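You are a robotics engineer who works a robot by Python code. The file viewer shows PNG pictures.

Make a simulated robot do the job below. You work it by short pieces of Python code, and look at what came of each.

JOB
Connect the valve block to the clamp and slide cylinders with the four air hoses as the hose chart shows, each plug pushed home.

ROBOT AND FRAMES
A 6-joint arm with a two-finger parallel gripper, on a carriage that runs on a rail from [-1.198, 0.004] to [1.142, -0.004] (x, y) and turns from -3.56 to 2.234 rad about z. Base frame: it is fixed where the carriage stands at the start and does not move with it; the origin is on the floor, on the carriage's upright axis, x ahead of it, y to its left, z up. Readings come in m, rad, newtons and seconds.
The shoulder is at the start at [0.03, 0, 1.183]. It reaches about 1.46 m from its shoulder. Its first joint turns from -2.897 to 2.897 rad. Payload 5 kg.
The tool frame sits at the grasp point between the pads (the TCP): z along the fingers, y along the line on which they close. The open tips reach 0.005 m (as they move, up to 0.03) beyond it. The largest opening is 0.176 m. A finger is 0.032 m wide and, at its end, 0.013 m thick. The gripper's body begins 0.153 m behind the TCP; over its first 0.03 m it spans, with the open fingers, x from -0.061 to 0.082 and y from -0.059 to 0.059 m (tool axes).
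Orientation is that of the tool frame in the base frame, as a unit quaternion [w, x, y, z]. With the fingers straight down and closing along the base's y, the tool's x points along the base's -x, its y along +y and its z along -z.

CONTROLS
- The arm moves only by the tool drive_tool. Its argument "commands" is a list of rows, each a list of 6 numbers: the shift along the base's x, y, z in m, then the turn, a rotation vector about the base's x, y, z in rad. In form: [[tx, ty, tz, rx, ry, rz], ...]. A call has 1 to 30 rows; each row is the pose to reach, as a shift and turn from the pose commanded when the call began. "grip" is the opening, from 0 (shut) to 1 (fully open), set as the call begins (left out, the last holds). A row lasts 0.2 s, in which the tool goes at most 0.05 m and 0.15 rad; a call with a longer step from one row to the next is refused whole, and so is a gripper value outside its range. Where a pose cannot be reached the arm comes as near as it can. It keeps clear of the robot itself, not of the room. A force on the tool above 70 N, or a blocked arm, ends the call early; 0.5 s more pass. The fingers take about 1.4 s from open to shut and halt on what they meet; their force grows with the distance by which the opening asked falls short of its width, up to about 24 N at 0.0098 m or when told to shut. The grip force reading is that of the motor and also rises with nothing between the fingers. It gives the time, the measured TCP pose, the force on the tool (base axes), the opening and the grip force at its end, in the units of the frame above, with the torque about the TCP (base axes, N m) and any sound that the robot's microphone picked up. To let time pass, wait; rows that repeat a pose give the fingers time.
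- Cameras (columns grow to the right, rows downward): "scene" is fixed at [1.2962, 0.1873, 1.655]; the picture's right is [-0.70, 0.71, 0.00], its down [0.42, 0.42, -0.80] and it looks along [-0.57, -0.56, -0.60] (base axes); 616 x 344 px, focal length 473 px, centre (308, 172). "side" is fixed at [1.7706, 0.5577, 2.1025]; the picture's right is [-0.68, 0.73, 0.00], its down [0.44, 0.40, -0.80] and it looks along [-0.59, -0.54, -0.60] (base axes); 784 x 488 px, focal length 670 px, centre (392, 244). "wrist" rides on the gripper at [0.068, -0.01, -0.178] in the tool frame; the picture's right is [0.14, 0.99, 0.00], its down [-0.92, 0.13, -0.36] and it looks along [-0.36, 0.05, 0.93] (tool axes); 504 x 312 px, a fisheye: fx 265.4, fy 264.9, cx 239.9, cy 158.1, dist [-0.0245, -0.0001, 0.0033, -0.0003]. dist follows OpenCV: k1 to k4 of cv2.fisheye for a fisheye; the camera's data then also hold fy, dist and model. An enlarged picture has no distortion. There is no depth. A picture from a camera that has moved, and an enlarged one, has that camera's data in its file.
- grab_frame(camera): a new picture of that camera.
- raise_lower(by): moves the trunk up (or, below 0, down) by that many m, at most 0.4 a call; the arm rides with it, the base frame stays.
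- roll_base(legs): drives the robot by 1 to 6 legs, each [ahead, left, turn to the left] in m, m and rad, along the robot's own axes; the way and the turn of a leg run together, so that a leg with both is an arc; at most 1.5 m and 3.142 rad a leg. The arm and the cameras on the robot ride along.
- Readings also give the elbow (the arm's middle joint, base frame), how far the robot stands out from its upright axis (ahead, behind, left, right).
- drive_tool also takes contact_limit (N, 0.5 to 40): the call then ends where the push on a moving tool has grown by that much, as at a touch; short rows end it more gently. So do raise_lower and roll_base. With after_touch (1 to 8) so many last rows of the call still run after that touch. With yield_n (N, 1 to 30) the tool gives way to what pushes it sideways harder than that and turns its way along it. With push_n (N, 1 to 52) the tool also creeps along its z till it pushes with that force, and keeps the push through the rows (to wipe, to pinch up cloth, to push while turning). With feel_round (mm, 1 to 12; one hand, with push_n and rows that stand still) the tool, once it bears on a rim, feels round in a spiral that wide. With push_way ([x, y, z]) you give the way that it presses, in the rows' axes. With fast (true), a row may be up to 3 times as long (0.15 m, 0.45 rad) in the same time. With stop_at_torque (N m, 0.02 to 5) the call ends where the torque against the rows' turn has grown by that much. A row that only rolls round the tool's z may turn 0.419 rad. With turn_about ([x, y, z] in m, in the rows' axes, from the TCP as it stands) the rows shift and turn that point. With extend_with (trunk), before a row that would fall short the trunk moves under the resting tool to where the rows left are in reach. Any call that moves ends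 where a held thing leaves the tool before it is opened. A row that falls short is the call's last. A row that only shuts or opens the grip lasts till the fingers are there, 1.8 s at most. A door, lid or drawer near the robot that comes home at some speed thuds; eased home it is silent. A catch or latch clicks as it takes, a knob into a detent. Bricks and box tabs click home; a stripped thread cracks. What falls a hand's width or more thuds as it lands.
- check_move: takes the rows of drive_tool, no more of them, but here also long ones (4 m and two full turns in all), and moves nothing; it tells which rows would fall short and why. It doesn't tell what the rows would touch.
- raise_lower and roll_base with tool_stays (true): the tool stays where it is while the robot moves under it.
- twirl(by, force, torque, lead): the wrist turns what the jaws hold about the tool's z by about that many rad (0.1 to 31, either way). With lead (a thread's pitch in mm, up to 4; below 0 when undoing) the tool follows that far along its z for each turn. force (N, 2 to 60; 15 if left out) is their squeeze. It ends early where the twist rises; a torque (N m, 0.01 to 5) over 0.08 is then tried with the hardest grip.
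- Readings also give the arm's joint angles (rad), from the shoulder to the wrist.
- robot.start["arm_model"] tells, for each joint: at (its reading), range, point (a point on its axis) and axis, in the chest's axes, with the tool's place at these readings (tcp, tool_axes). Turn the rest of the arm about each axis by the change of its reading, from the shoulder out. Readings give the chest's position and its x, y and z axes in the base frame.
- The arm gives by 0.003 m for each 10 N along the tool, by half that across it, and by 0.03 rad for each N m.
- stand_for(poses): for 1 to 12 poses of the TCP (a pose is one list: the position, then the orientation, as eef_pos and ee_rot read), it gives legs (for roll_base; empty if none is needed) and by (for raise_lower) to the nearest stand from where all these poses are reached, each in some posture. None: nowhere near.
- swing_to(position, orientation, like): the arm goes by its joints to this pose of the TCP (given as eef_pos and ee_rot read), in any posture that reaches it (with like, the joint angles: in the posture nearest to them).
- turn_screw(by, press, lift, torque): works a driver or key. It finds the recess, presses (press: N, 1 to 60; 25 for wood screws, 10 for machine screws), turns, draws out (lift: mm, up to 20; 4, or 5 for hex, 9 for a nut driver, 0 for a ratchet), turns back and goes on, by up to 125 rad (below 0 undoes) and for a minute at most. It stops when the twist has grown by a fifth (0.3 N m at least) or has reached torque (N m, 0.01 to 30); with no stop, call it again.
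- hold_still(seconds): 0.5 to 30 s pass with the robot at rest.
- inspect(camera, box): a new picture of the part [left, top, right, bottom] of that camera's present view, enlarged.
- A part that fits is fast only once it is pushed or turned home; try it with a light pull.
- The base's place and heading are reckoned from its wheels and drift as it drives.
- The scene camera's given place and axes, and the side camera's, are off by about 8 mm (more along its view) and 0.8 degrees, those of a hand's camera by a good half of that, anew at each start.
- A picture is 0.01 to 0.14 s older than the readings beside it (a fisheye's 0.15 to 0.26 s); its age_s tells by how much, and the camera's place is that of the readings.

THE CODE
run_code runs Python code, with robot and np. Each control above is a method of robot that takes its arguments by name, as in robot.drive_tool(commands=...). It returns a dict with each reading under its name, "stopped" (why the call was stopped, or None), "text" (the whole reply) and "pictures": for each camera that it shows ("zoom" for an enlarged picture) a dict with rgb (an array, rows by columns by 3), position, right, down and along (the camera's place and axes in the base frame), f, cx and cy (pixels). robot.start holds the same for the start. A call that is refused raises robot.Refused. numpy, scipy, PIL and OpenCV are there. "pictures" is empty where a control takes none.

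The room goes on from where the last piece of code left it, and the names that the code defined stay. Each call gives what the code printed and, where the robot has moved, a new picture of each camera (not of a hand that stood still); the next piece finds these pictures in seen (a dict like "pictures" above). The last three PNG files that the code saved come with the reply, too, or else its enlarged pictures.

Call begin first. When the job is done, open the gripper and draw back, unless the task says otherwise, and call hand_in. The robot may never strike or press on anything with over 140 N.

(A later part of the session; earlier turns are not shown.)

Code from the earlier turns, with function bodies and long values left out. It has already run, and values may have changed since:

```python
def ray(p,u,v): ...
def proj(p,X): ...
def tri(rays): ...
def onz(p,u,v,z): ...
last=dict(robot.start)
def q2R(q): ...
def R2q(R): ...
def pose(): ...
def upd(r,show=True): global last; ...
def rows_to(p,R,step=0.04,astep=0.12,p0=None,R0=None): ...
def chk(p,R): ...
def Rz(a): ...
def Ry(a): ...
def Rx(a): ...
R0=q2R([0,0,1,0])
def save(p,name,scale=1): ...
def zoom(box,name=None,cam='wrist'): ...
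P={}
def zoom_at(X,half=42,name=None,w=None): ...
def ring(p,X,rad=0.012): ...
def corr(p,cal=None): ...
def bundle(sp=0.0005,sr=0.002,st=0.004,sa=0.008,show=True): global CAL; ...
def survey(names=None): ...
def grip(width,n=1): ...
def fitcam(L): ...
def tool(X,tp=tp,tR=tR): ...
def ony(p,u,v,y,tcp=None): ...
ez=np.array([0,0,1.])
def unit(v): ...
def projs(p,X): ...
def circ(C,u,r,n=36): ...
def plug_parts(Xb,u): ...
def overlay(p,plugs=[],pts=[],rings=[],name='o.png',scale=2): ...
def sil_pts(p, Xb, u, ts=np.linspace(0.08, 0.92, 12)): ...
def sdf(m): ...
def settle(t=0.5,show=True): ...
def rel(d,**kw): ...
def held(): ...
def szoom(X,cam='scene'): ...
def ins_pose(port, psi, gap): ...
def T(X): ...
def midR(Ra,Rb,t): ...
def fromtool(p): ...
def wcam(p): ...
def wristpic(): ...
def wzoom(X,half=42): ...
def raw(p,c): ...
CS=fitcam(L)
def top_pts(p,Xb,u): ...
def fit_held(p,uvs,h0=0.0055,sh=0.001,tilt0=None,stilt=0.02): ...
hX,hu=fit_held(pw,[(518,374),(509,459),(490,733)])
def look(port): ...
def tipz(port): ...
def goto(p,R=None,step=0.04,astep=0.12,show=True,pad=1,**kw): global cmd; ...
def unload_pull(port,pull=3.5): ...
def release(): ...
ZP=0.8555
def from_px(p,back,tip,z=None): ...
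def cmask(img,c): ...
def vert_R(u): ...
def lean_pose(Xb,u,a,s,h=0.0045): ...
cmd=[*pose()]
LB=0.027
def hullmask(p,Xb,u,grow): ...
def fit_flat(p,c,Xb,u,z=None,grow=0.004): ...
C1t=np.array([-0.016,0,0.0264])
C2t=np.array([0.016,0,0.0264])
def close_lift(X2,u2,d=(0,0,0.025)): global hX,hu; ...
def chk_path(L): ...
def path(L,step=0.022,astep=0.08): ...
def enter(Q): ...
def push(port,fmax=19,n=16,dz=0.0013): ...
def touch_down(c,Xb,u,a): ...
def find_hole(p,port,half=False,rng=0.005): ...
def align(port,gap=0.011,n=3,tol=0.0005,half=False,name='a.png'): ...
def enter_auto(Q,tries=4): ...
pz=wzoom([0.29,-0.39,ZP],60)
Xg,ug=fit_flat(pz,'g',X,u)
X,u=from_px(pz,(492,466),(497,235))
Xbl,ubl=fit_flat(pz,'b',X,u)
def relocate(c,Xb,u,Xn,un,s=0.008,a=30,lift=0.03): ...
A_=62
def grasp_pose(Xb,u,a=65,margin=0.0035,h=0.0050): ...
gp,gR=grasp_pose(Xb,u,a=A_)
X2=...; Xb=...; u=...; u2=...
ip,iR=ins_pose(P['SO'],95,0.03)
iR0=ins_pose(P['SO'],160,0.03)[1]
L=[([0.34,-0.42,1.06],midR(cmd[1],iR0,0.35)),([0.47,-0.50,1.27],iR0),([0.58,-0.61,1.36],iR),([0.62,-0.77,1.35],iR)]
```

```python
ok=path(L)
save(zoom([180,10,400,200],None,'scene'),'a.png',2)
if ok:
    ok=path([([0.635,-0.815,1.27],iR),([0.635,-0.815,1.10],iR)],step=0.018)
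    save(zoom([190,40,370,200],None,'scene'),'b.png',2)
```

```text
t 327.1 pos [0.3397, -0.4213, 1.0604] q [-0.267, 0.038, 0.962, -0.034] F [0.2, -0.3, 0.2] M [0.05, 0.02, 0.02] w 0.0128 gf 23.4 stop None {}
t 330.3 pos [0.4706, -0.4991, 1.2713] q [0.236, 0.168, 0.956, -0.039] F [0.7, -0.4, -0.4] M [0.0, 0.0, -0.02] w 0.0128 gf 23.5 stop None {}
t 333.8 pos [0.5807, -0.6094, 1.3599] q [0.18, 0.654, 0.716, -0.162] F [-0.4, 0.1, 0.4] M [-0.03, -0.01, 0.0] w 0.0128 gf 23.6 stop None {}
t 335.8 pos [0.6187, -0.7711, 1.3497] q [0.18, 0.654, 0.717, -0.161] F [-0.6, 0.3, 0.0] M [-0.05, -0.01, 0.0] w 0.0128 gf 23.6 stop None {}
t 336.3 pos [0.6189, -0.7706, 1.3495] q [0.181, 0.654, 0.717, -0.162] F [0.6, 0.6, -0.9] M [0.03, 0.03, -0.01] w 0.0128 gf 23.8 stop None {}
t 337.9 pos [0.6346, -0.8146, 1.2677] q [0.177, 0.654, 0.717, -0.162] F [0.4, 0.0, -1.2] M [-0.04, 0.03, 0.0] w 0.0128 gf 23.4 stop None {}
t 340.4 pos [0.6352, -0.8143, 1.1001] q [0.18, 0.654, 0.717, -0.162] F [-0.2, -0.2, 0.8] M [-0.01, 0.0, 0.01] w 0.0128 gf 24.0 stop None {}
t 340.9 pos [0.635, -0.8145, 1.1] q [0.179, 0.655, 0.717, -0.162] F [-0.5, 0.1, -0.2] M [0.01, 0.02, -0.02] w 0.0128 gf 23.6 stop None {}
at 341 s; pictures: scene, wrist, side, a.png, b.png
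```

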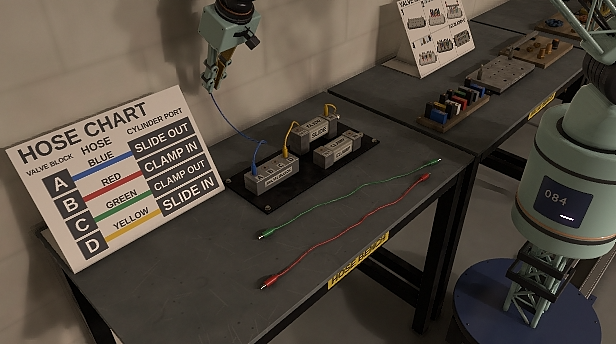

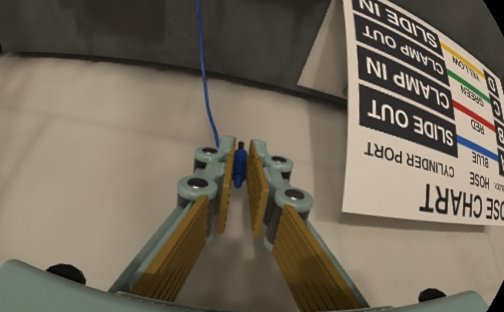

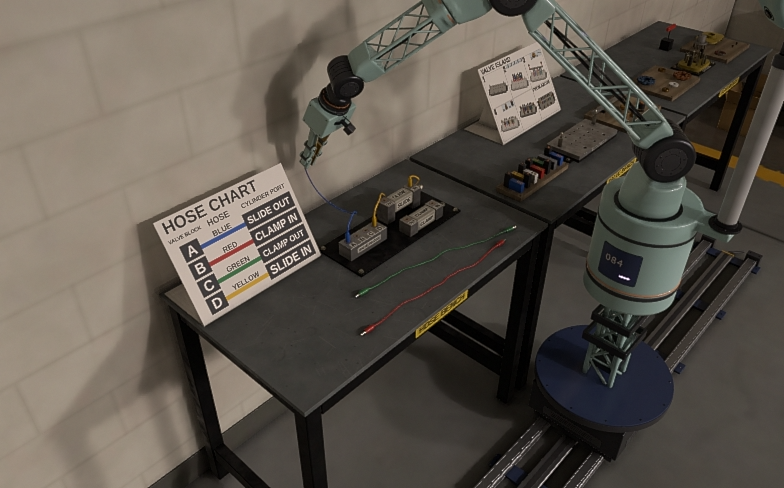

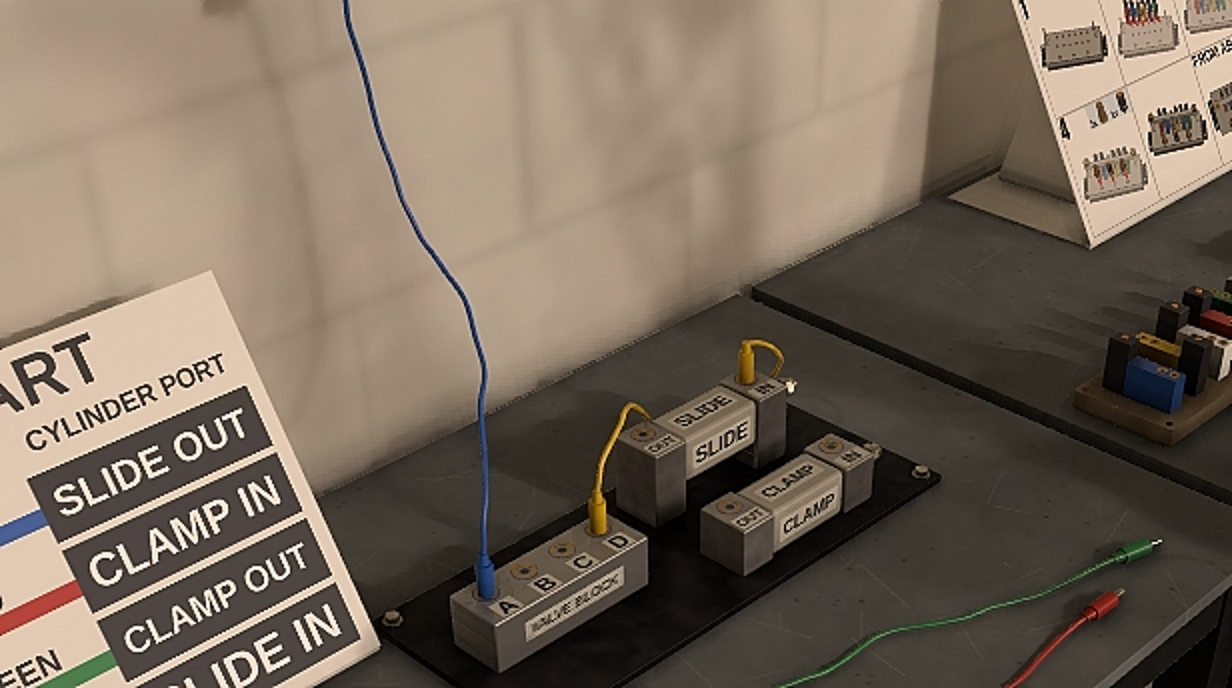

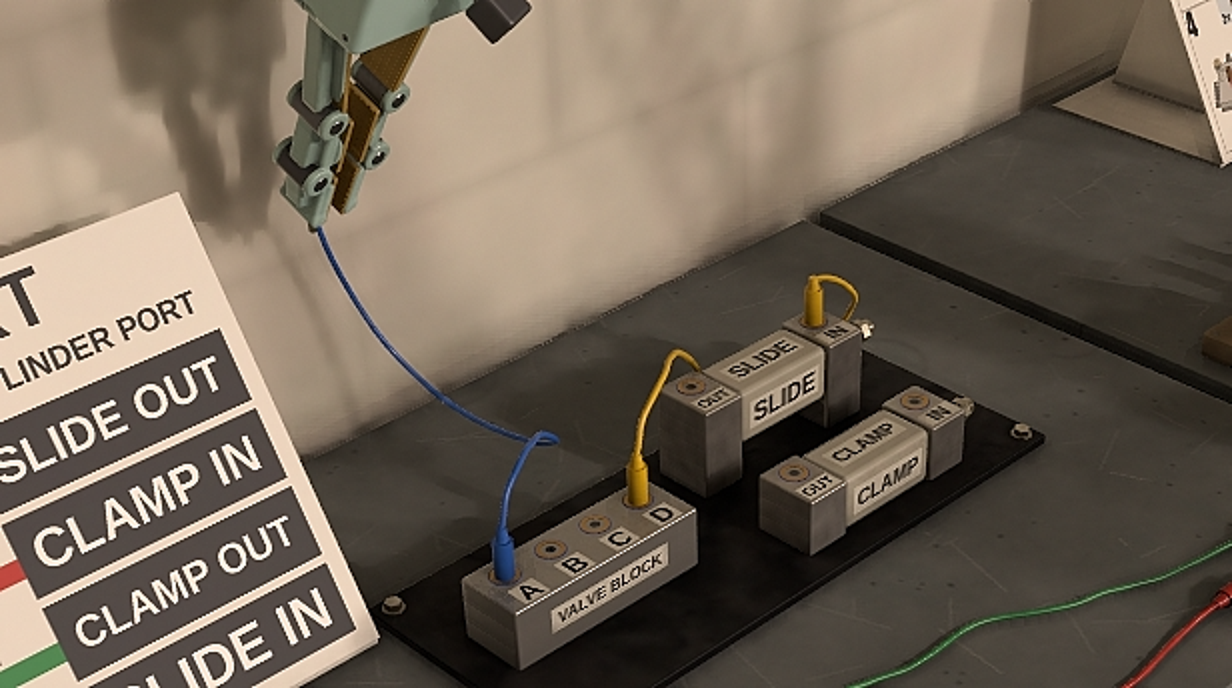

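```python
path([([0.60,-0.815,1.0],iR),([0.46,-0.81,0.99],iR),([0.44,-0.74,1.01],iR),(ip,iR)],step=0.014)
save(zoom([210,70,360,190],None,'scene'),'a.png',2)
pw,ps=look(P['SO'])
```

```text
t 343.0 pos [0.5998, -0.8168, 0.9997] q [0.179, 0.655, 0.717, -0.162] F [0.0, -0.2, -0.4] M [0.02, 0.0, -0.01] w 0.0128 gf 23.5 stop None {}
t 345.5 pos [0.4594, -0.8098, 0.99] q [0.18, 0.657, 0.714, -0.161] F [-0.6, -0.3, -0.3] M [0.02, -0.06, 0.01] w 0.0128 gf 23.6 stop None {}
t 347.2 pos [0.4399, -0.7394, 1.0105] q [0.177, 0.657, 0.714, -0.162] F [-0.3, 0.0, -0.5] M [0.02, 0.03, -0.03] w 0.0128 gf 23.7 stop None {}
t 349.1 pos [0.459, -0.6447, 1.0028] q [0.178, 0.657, 0.714, -0.163] F [0.1, -0.6, -0.2] M [0.01, 0.0, -0.05] w 0.0128 gf 23.4 stop None {}
t 349.6 pos [0.4593, -0.6444, 1.0033] q [0.177, 0.657, 0.714, -0.162] F [0.6, -0.6, 0.5] M [0.0, 0.02, 0.01] w 0.0128 gf 23.8 stop None {}
tip-port [-0.0015  0.0012  0.0295] axis [ 0.001   0.0027 -1.    ]
at 350 s; pictures: scene, wrist, side, a.png, b.png, c.png
```

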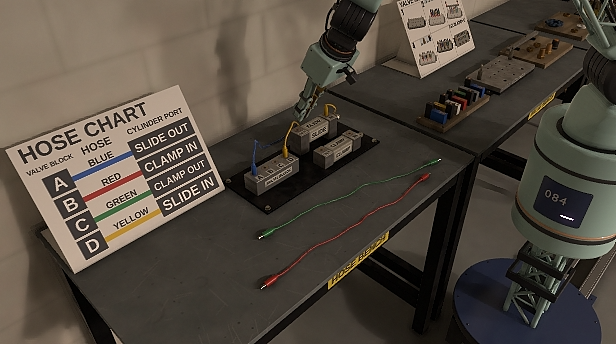

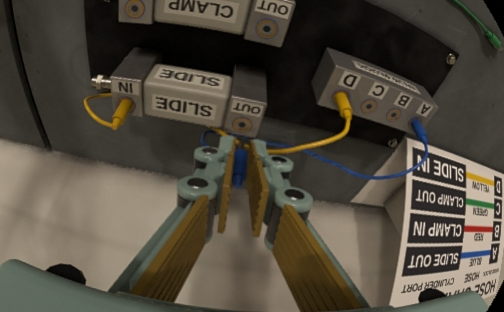

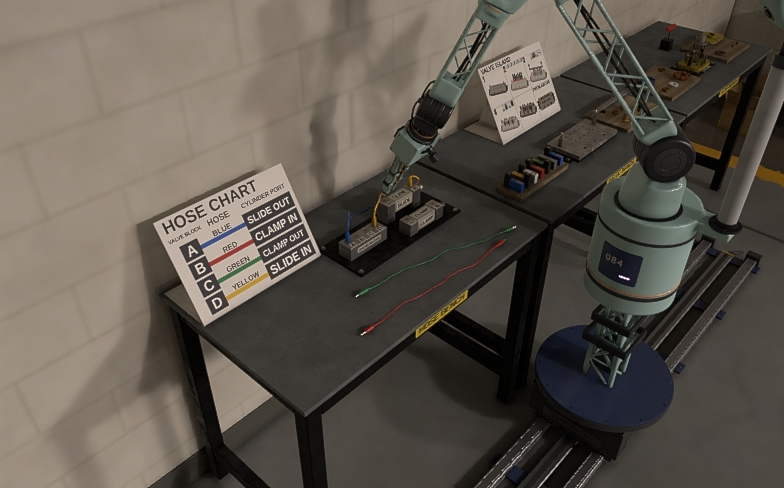

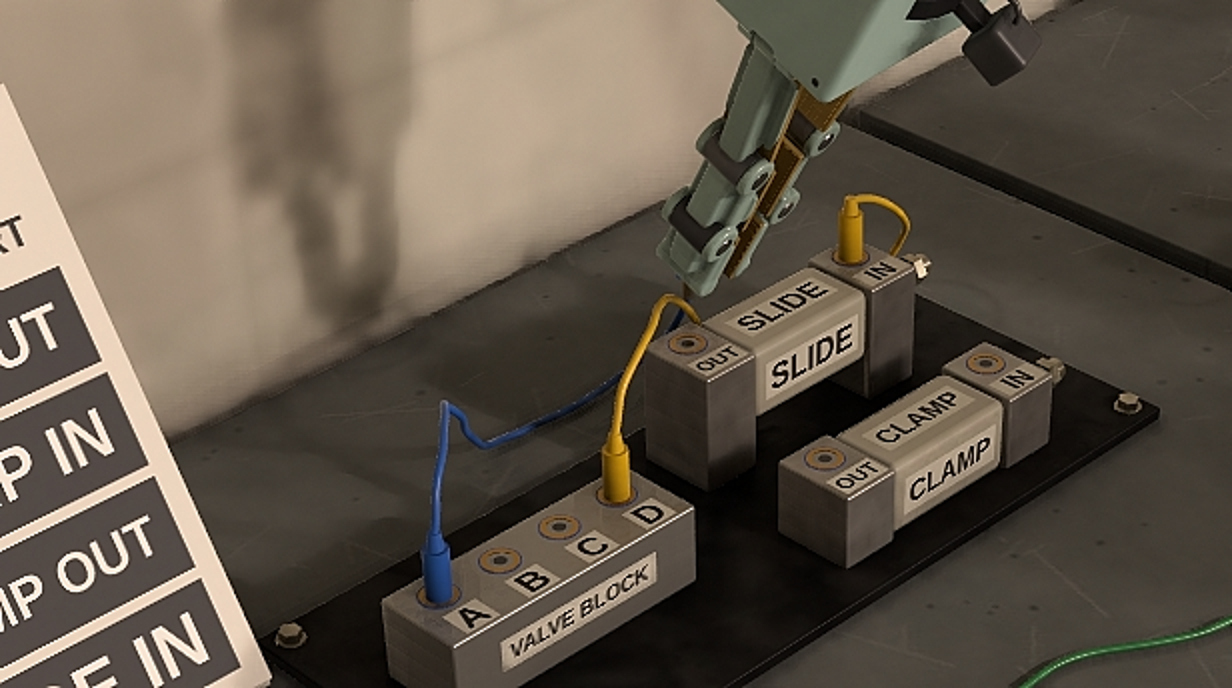

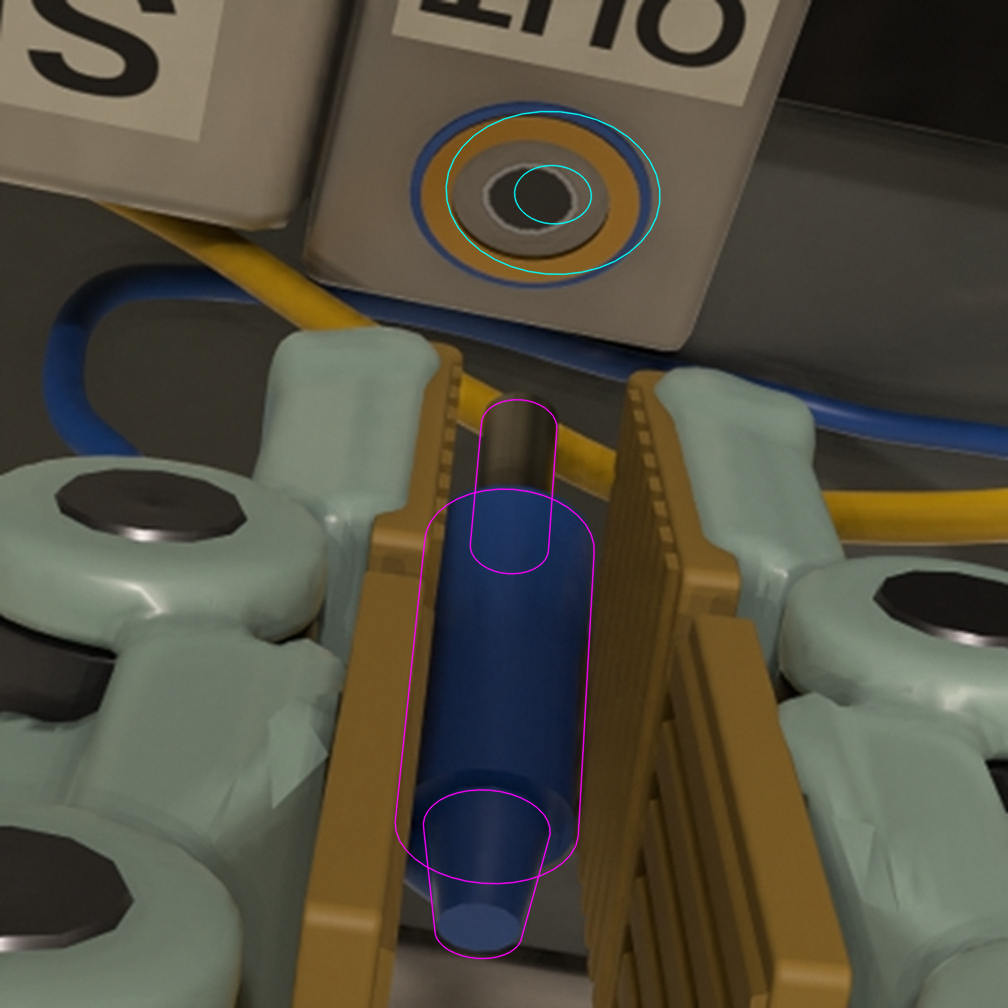

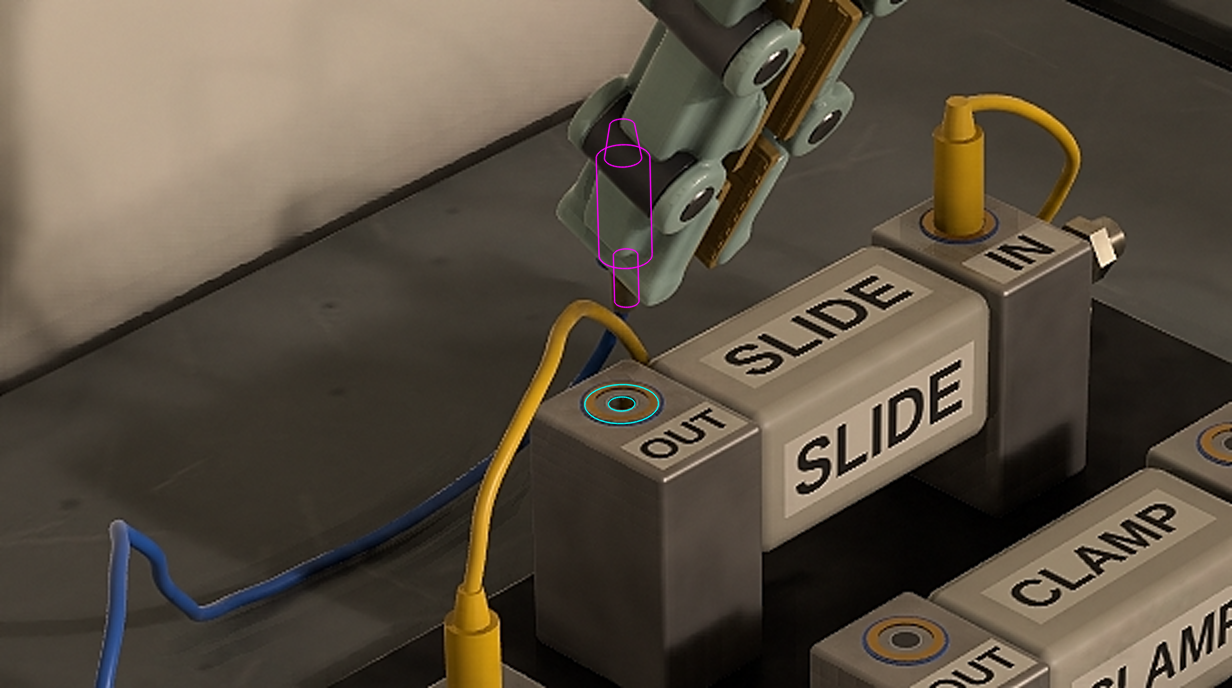

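```python
hX=hX+0.0004*hu
Q=align(P['SO'],n=2,tol=0.0007)
if Q is not None:
    ok=enter_auto(Q); print(ok)
    pw,ps=look(Q)
```

```text
hole [ 0.4609 -0.6671  0.9275] score 52.6 err mm [ -0.2  -2.2 -18.1]
hole [ 0.4634 -0.6671  0.9275] score 53.9 err mm [ 0.4  0.6 -0.8]
stopped True tip [-2.1 -0.7 -7.9] F [-0.26, 0.07, -0.25] []
True
tip-port [-0.0021 -0.0007 -0.0079] axis [ 0.0019 -0.0014 -1.    ]
at 356 s; pictures: scene, wrist, side, a.png, b.png, c.png
```

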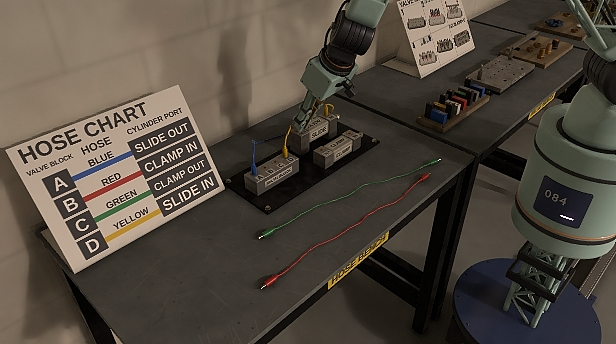

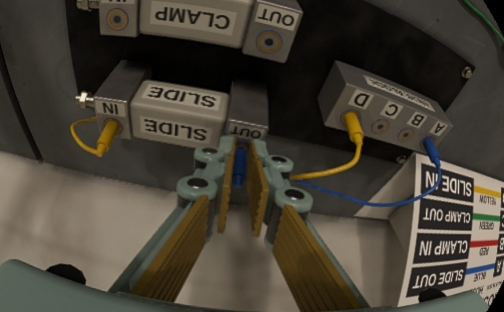

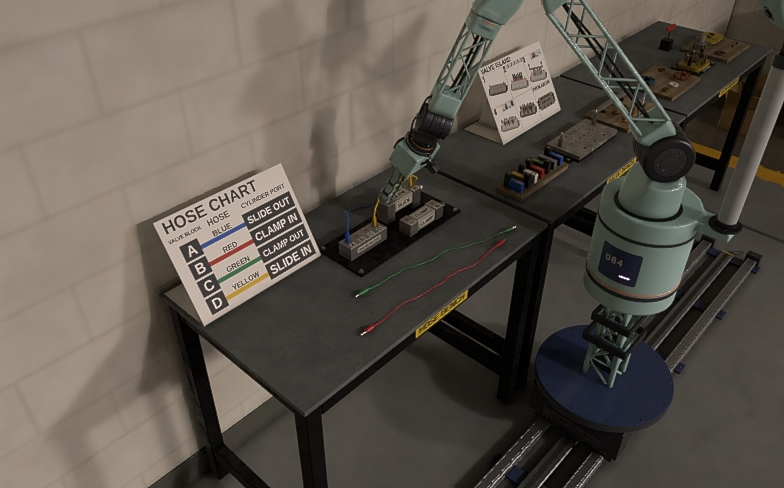

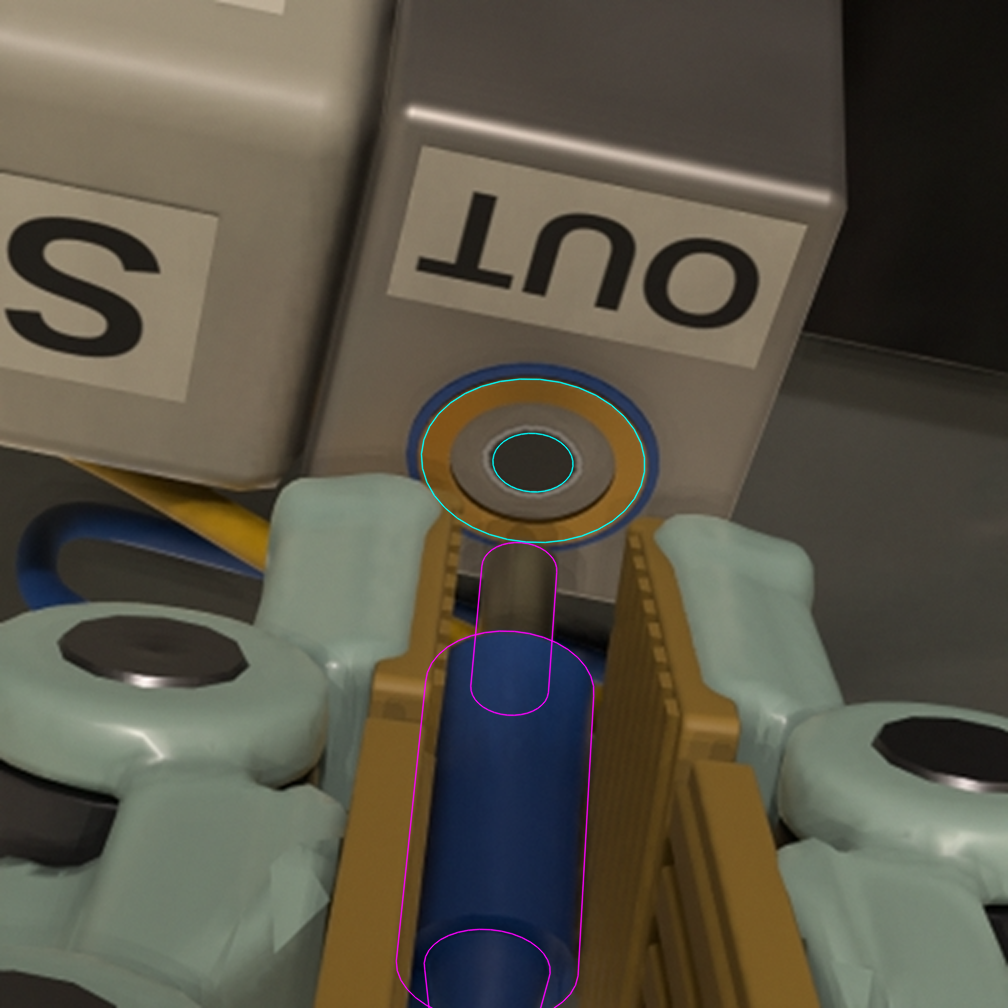

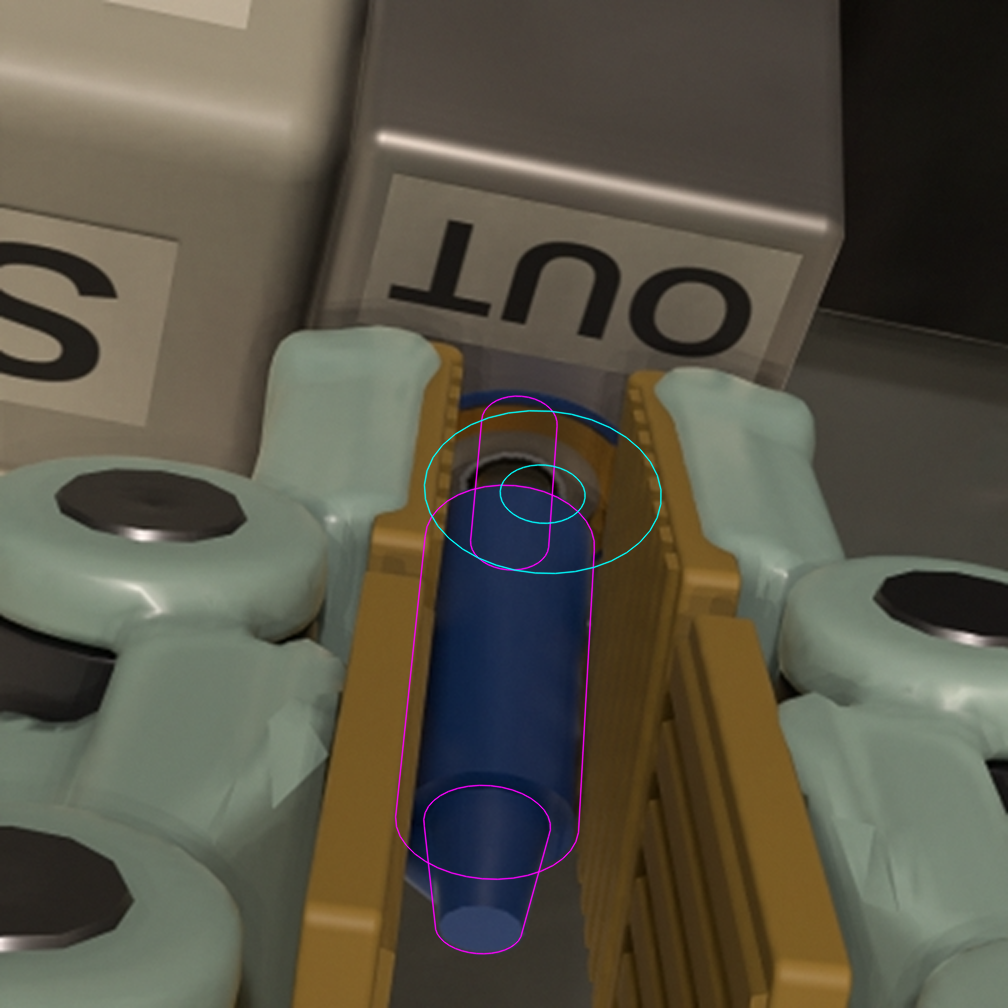

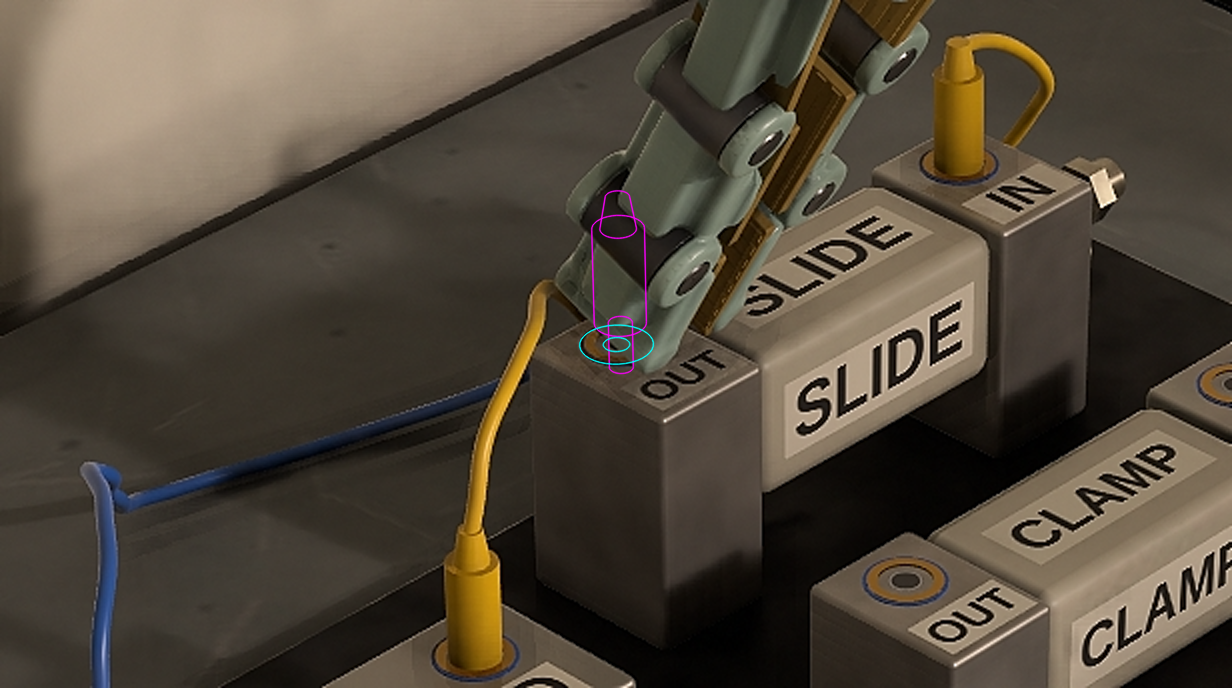

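```python
ok=push(Q); print('snap',ok)
if ok:
    unload_pull(Q,pull=3)
    release()
    overlay(wzoom(Q+[0,0,0.015]),name='a.png')
    save(zoom([215,90,450,300],None,'scene'),'c.png',2)
```

```text
0 tip [-2.1 -0.9 -7.8] F [1.03 1.52 1.86] M [-0.2, -0.15, 0.1] w 0.0128 []
1 tip [-2.2 -0.9 -7.9] F [-0.63  0.67  4.41] M [-0.07, -0.01, 0.0] w 0.0128 []
2 tip [-2.4 -1.1 -8. ] F [-0.52  0.01  6.95] M [0.01, 0.1, -0.02] w 0.0128 []
3 tip [-1.2 -0.9 -8.1] F [-0.95 -0.18  9.09] M [-0.09, 0.13, -0.04] w 0.0128 []
4 tip [-2.2 -1.3 -8.1] F [-0.81  0.66 11.51] M [-0.13, 0.07, -0.07] w 0.0128 []
5 tip [ -1.1  -0.2 -10.2] F [-1.32  0.03 11.02] M [-0.19, 0.06, -0.01] w 0.0128 []
6 tip [ -1.   -0.3 -12. ] F [-0.96  0.21 10.27] M [-0.23, -0.02, 0.01] w 0.0128 ['heard: snap']
7 tip [ -1.1  -0.2 -13.3] F [-0.71 -0.15 10.48] M [-0.23, 0.0, -0.03] w 0.0128 []
8 tip [ -1.1  -0.2 -13.5] F [-1.43  1.14 14.39] M [-0.36, -0.05, -0.03] w 0.0128 []
9 tip [ -1.1  -0.2 -13.5] F [-2.27  2.53 17.49] M [-0.31, 0.04, -0.07] w 0.0128 []
10 tip [ -1.2  -0.2 -13.5] F [-2.61  2.61 19.43] M [-0.39, 0.02, -0.06] w 0.0128 []
snap True
up [ -1.3  -0.1 -13.5] [-2.43, 1.44, 12.5] []
up [ -1.1  -0.1 -13.5] [-2.63, 1.94, 7.82] []
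up [ -1.2   0.1 -13.5] [-2.14, 1.2, 5.85] []
up [ -1.2   0.1 -13.5] [-2.25, 1.32, 3.31] []
up [ -1.3   0.1 -13.5] [-2.09, 2.01, 0.66] []
up [ -1.3   0.1 -13.4] [-1.03, 1.34, -2.66] []
up [ -1.3   0.2 -13.4] [-0.76, 0.91, -5.6] []
rest [ -1.2  -0.2 -13.3] [-1.69, 2.62, 0.04]
t 372.6 pos [0.4601, -0.6464, 0.9607] q [0.178, 0.656, 0.716, -0.163] F [0.8, 0.1, -0.5] M [0.0, 0.01, -0.01] w 0.0215 gf 0.0 stop None {}
t 373.8 pos [0.4599, -0.6411, 0.9721] q [0.178, 0.656, 0.716, -0.163] F [0.1, -1.5, -0.3] M [-0.01, 0.01, -0.02] w 0.0215 gf 0.0 stop None {}
t 375.6 pos [0.4566, -0.6071, 1.0341] q [0.178, 0.655, 0.716, -0.163] F [0.6, 0.9, -0.6] M [-0.03, 0.03, -0.01] w 0.0294 gf 0.1 stop None {}
at 376 s; pictures: scene, wrist, side, a.png, c.png
```

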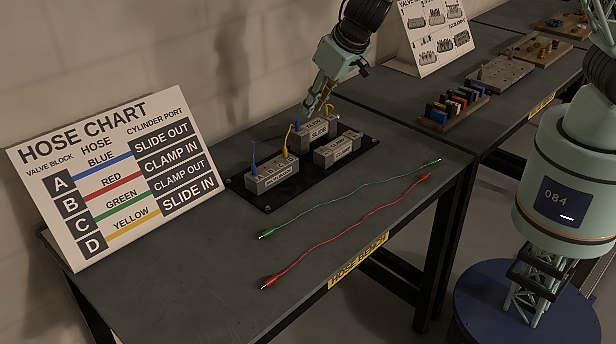

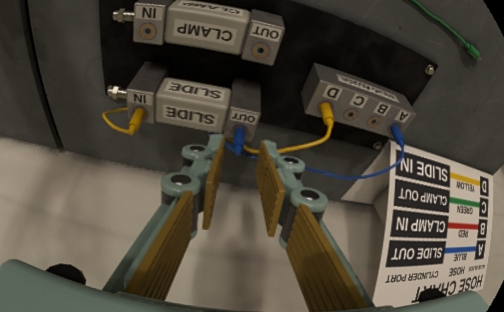

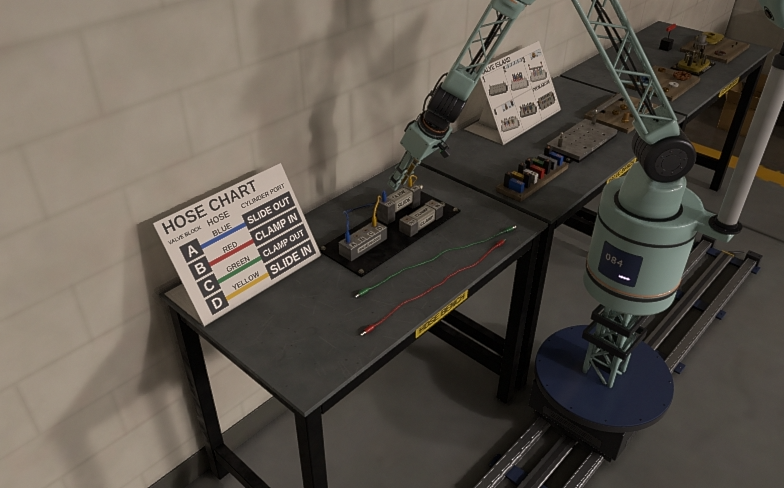

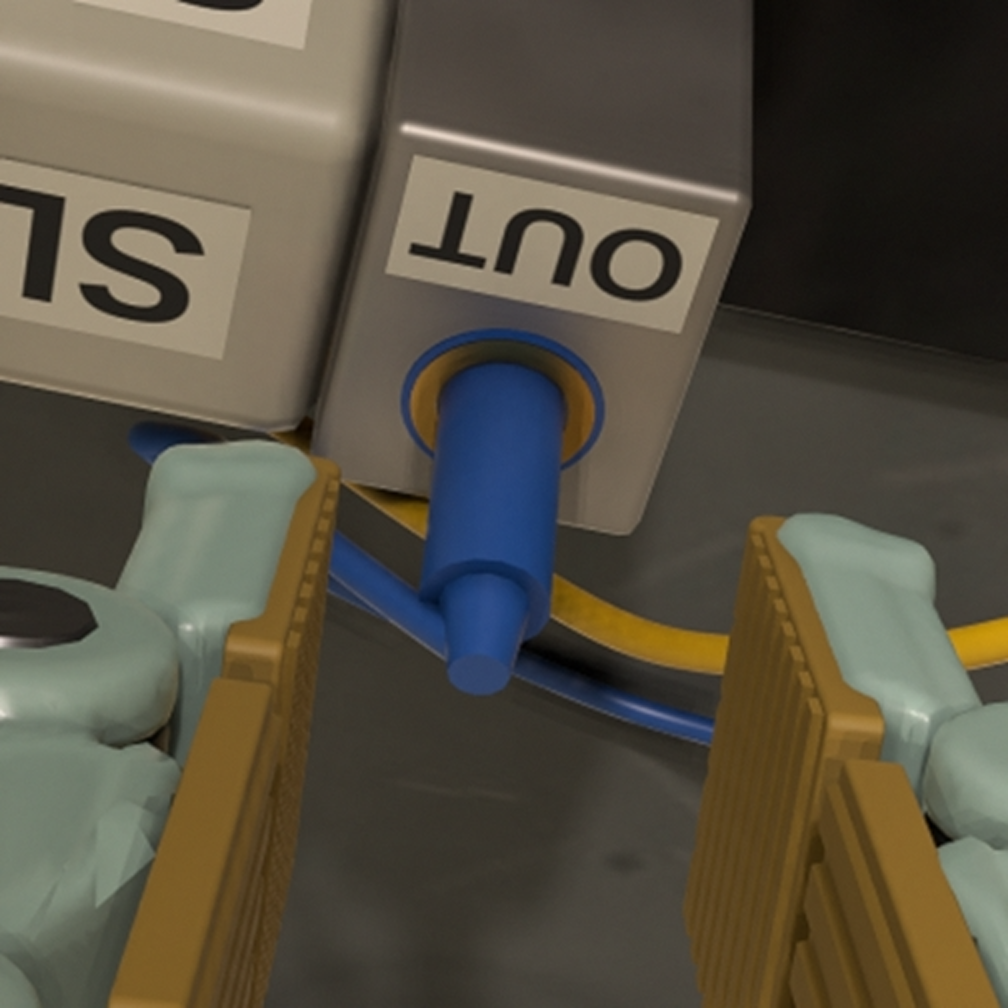

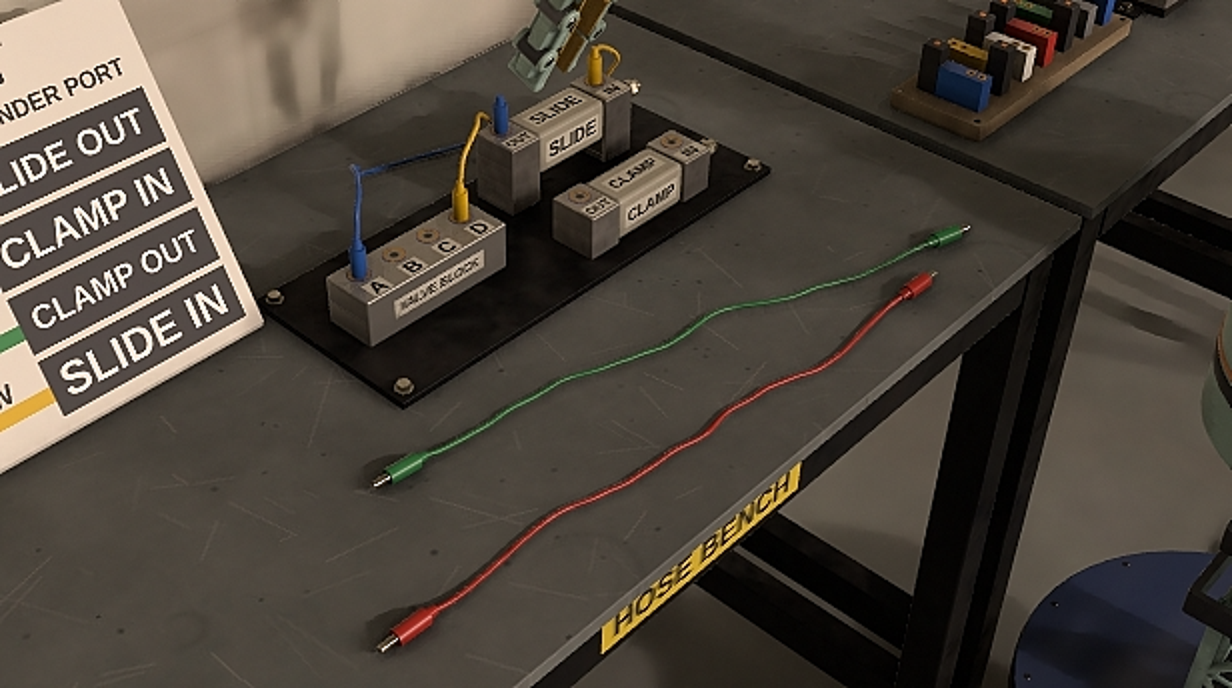

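```python
ps=corr(zoom([215,90,450,300],None,'scene'),CS)
Xb,u=from_px(ps,(420,461),(372,484)); print(Xb,u)
Xr,ur=from_px(ps,(430,617),(378,649)); print(Xr,ur)
A_=62
gp,gR=grasp_pose(Xb,u,a=A_)
L=[([0.48,-0.53,1.11],cmd[1]),([0.65,-0.45,1.10],Ry(-25)@Rz(-180)@R0),(gp+[-0.01,0,0.10],gR),(gp+[0,0,0.04],gR)]
chk_path(L)
if path(L,step=0.04,astep=0.12):
    print(last['joint angles'])
    p=wzoom(Xb+0.014*u); Xb,u=fit_flat(p,'g',Xb,u,grow=0.012); overlay(p,[(Xb,u)])
```

```text
[ 0.7512 -0.461   0.8555] [ 0.9838 -0.1794  0.    ]
[ 0.847  -0.3448  0.8555] [ 0.994  -0.1093  0.    ]
15 every row is in reach
t 377.1 pos [0.4826, -0.5315, 1.1115] q [0.181, 0.656, 0.715, -0.164] F [-0.6, -0.5, 0.7] M [0.05, 0.04, -0.03] w 0.0294 gf 0.0 stop None {}
t 380.7 pos [0.6513, -0.4513, 1.1006] q [0.003, 0.976, 0.0, 0.216] F [0.3, 0.6, 0.2] M [0.07, 0.04, 0.05] w 0.0294 gf 0.1 stop None {}
t 383.0 pos [0.7339, -0.4597, 0.9783] q [0.049, 0.853, -0.077, 0.514] F [0.1, 0.5, -0.4] M [-0.06, 0.04, -0.07] w 0.0294 gf 0.2 stop None {}
t 383.8 pos [0.744, -0.4608, 0.9198] q [0.048, 0.851, -0.076, 0.517] F [-0.6, 0.2, 0.7] M [-0.01, 0.01, -0.04] w 0.0294 gf 0.2 stop None {}
t 384.3 pos [0.7443, -0.4607, 0.9195] q [0.047, 0.852, -0.075, 0.515] F [0.8, -0.7, -0.5] M [0.01, 0.03, -0.01] w 0.0294 gf 0.0 stop None {}
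[0.764, 0.923, 0.0, 2.222, 2.562, 1.093, -0.007]
fit [ 0.7556 -0.465 ] -4.5 res mean/rms px -0.73 0.44
at 384 s; pictures: scene, wrist, side, o.png
```

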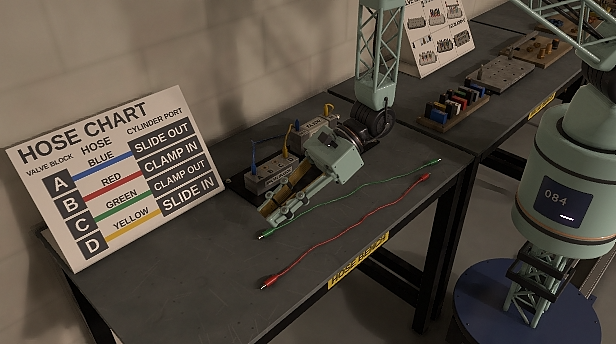

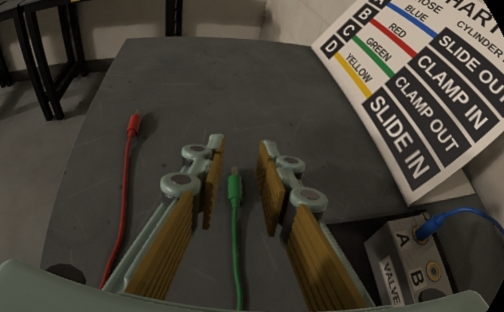

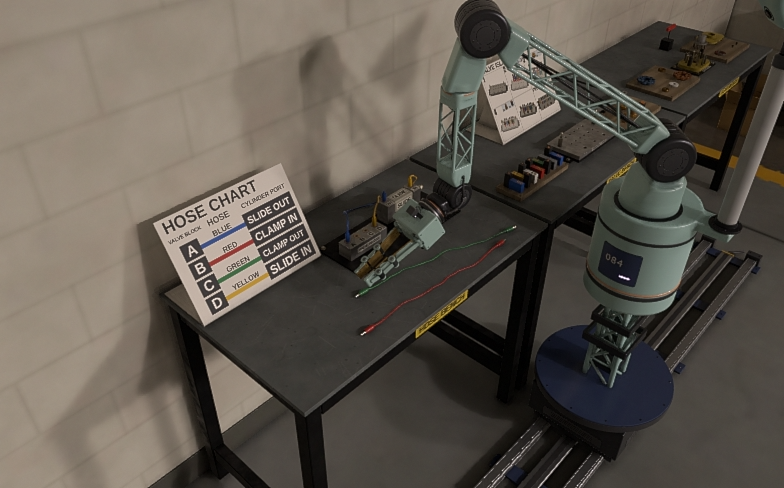

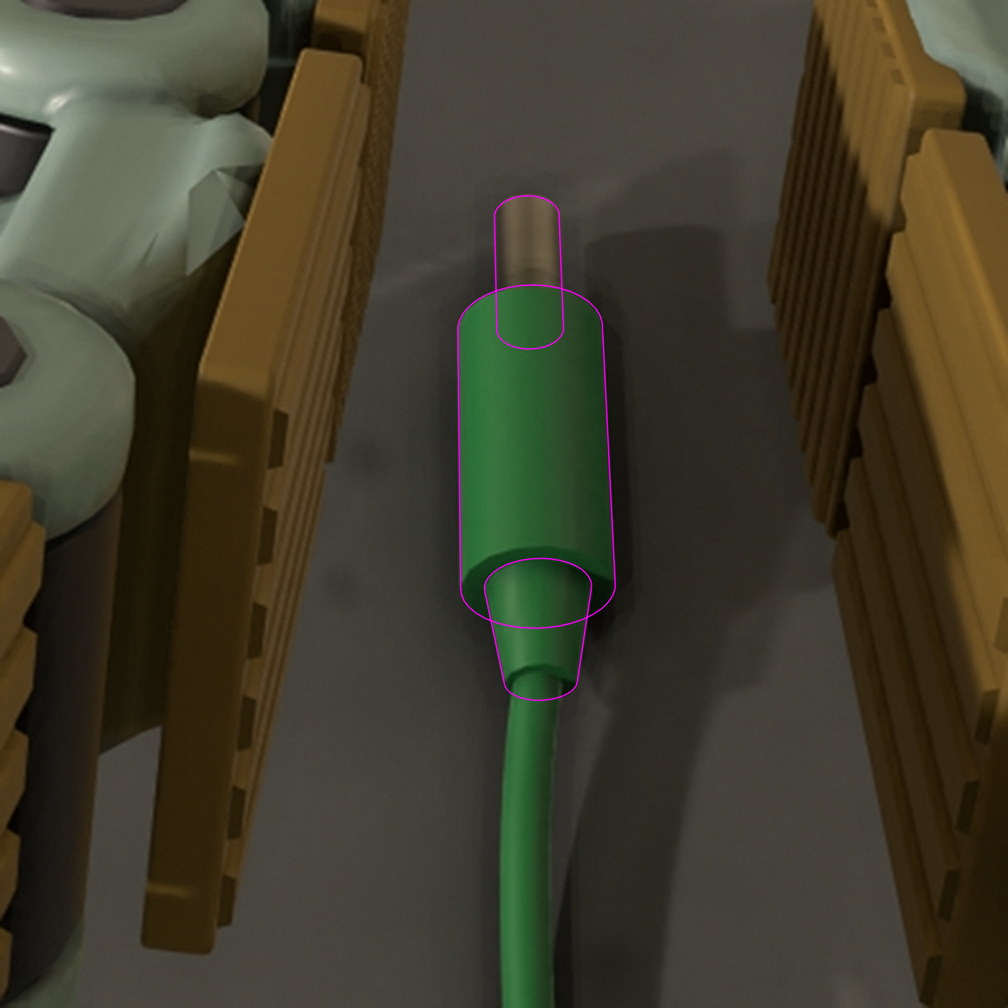

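```python
def grab(c,Xb,u,a,lift):
    X2,u2=touch_down(c,Xb,u,a)
    tp,tR=pose(); hx,hu_=tR.T@(X2-tp),tR.T@u2; m=(hx-C2t)@hu_+LB
    if abs(hx[1])>0.003 or (tp+tR@C1t)[2]>0.8528 or not -0.002<m<0.007: print('not shutting'); return False
    if not 0.0013<m<0.0033:
        d=m-0.0023; rel(d*u2,step=0.001,show=False); settle(0.5,False)
        tp,tR=pose(); X2=tp+tR@(hx-d*hu_)
    close_lift(X2,u2,lift); return last['width']>0.011
print(grab('g',Xb,u,A_,(-0.004,0,0.025)))
```

```text
fit [ 0.7565 -0.4649] -4.7 res mean/rms px -0.59 0.5
touch True C1 z 0.8505433980184558 F [0.07, 0.3, 0.58] w 0.0208
fit [ 0.7541 -0.4617] -11.6 res mean/rms px 1.48 2.83
in tool [-0.0158 -0.0032  0.0142] [0.4562 0.1229 0.8813] margin 0.0013953640512103654
not shutting
False
at 390 s; pictures: scene, wrist, side, a.png, o.png
```

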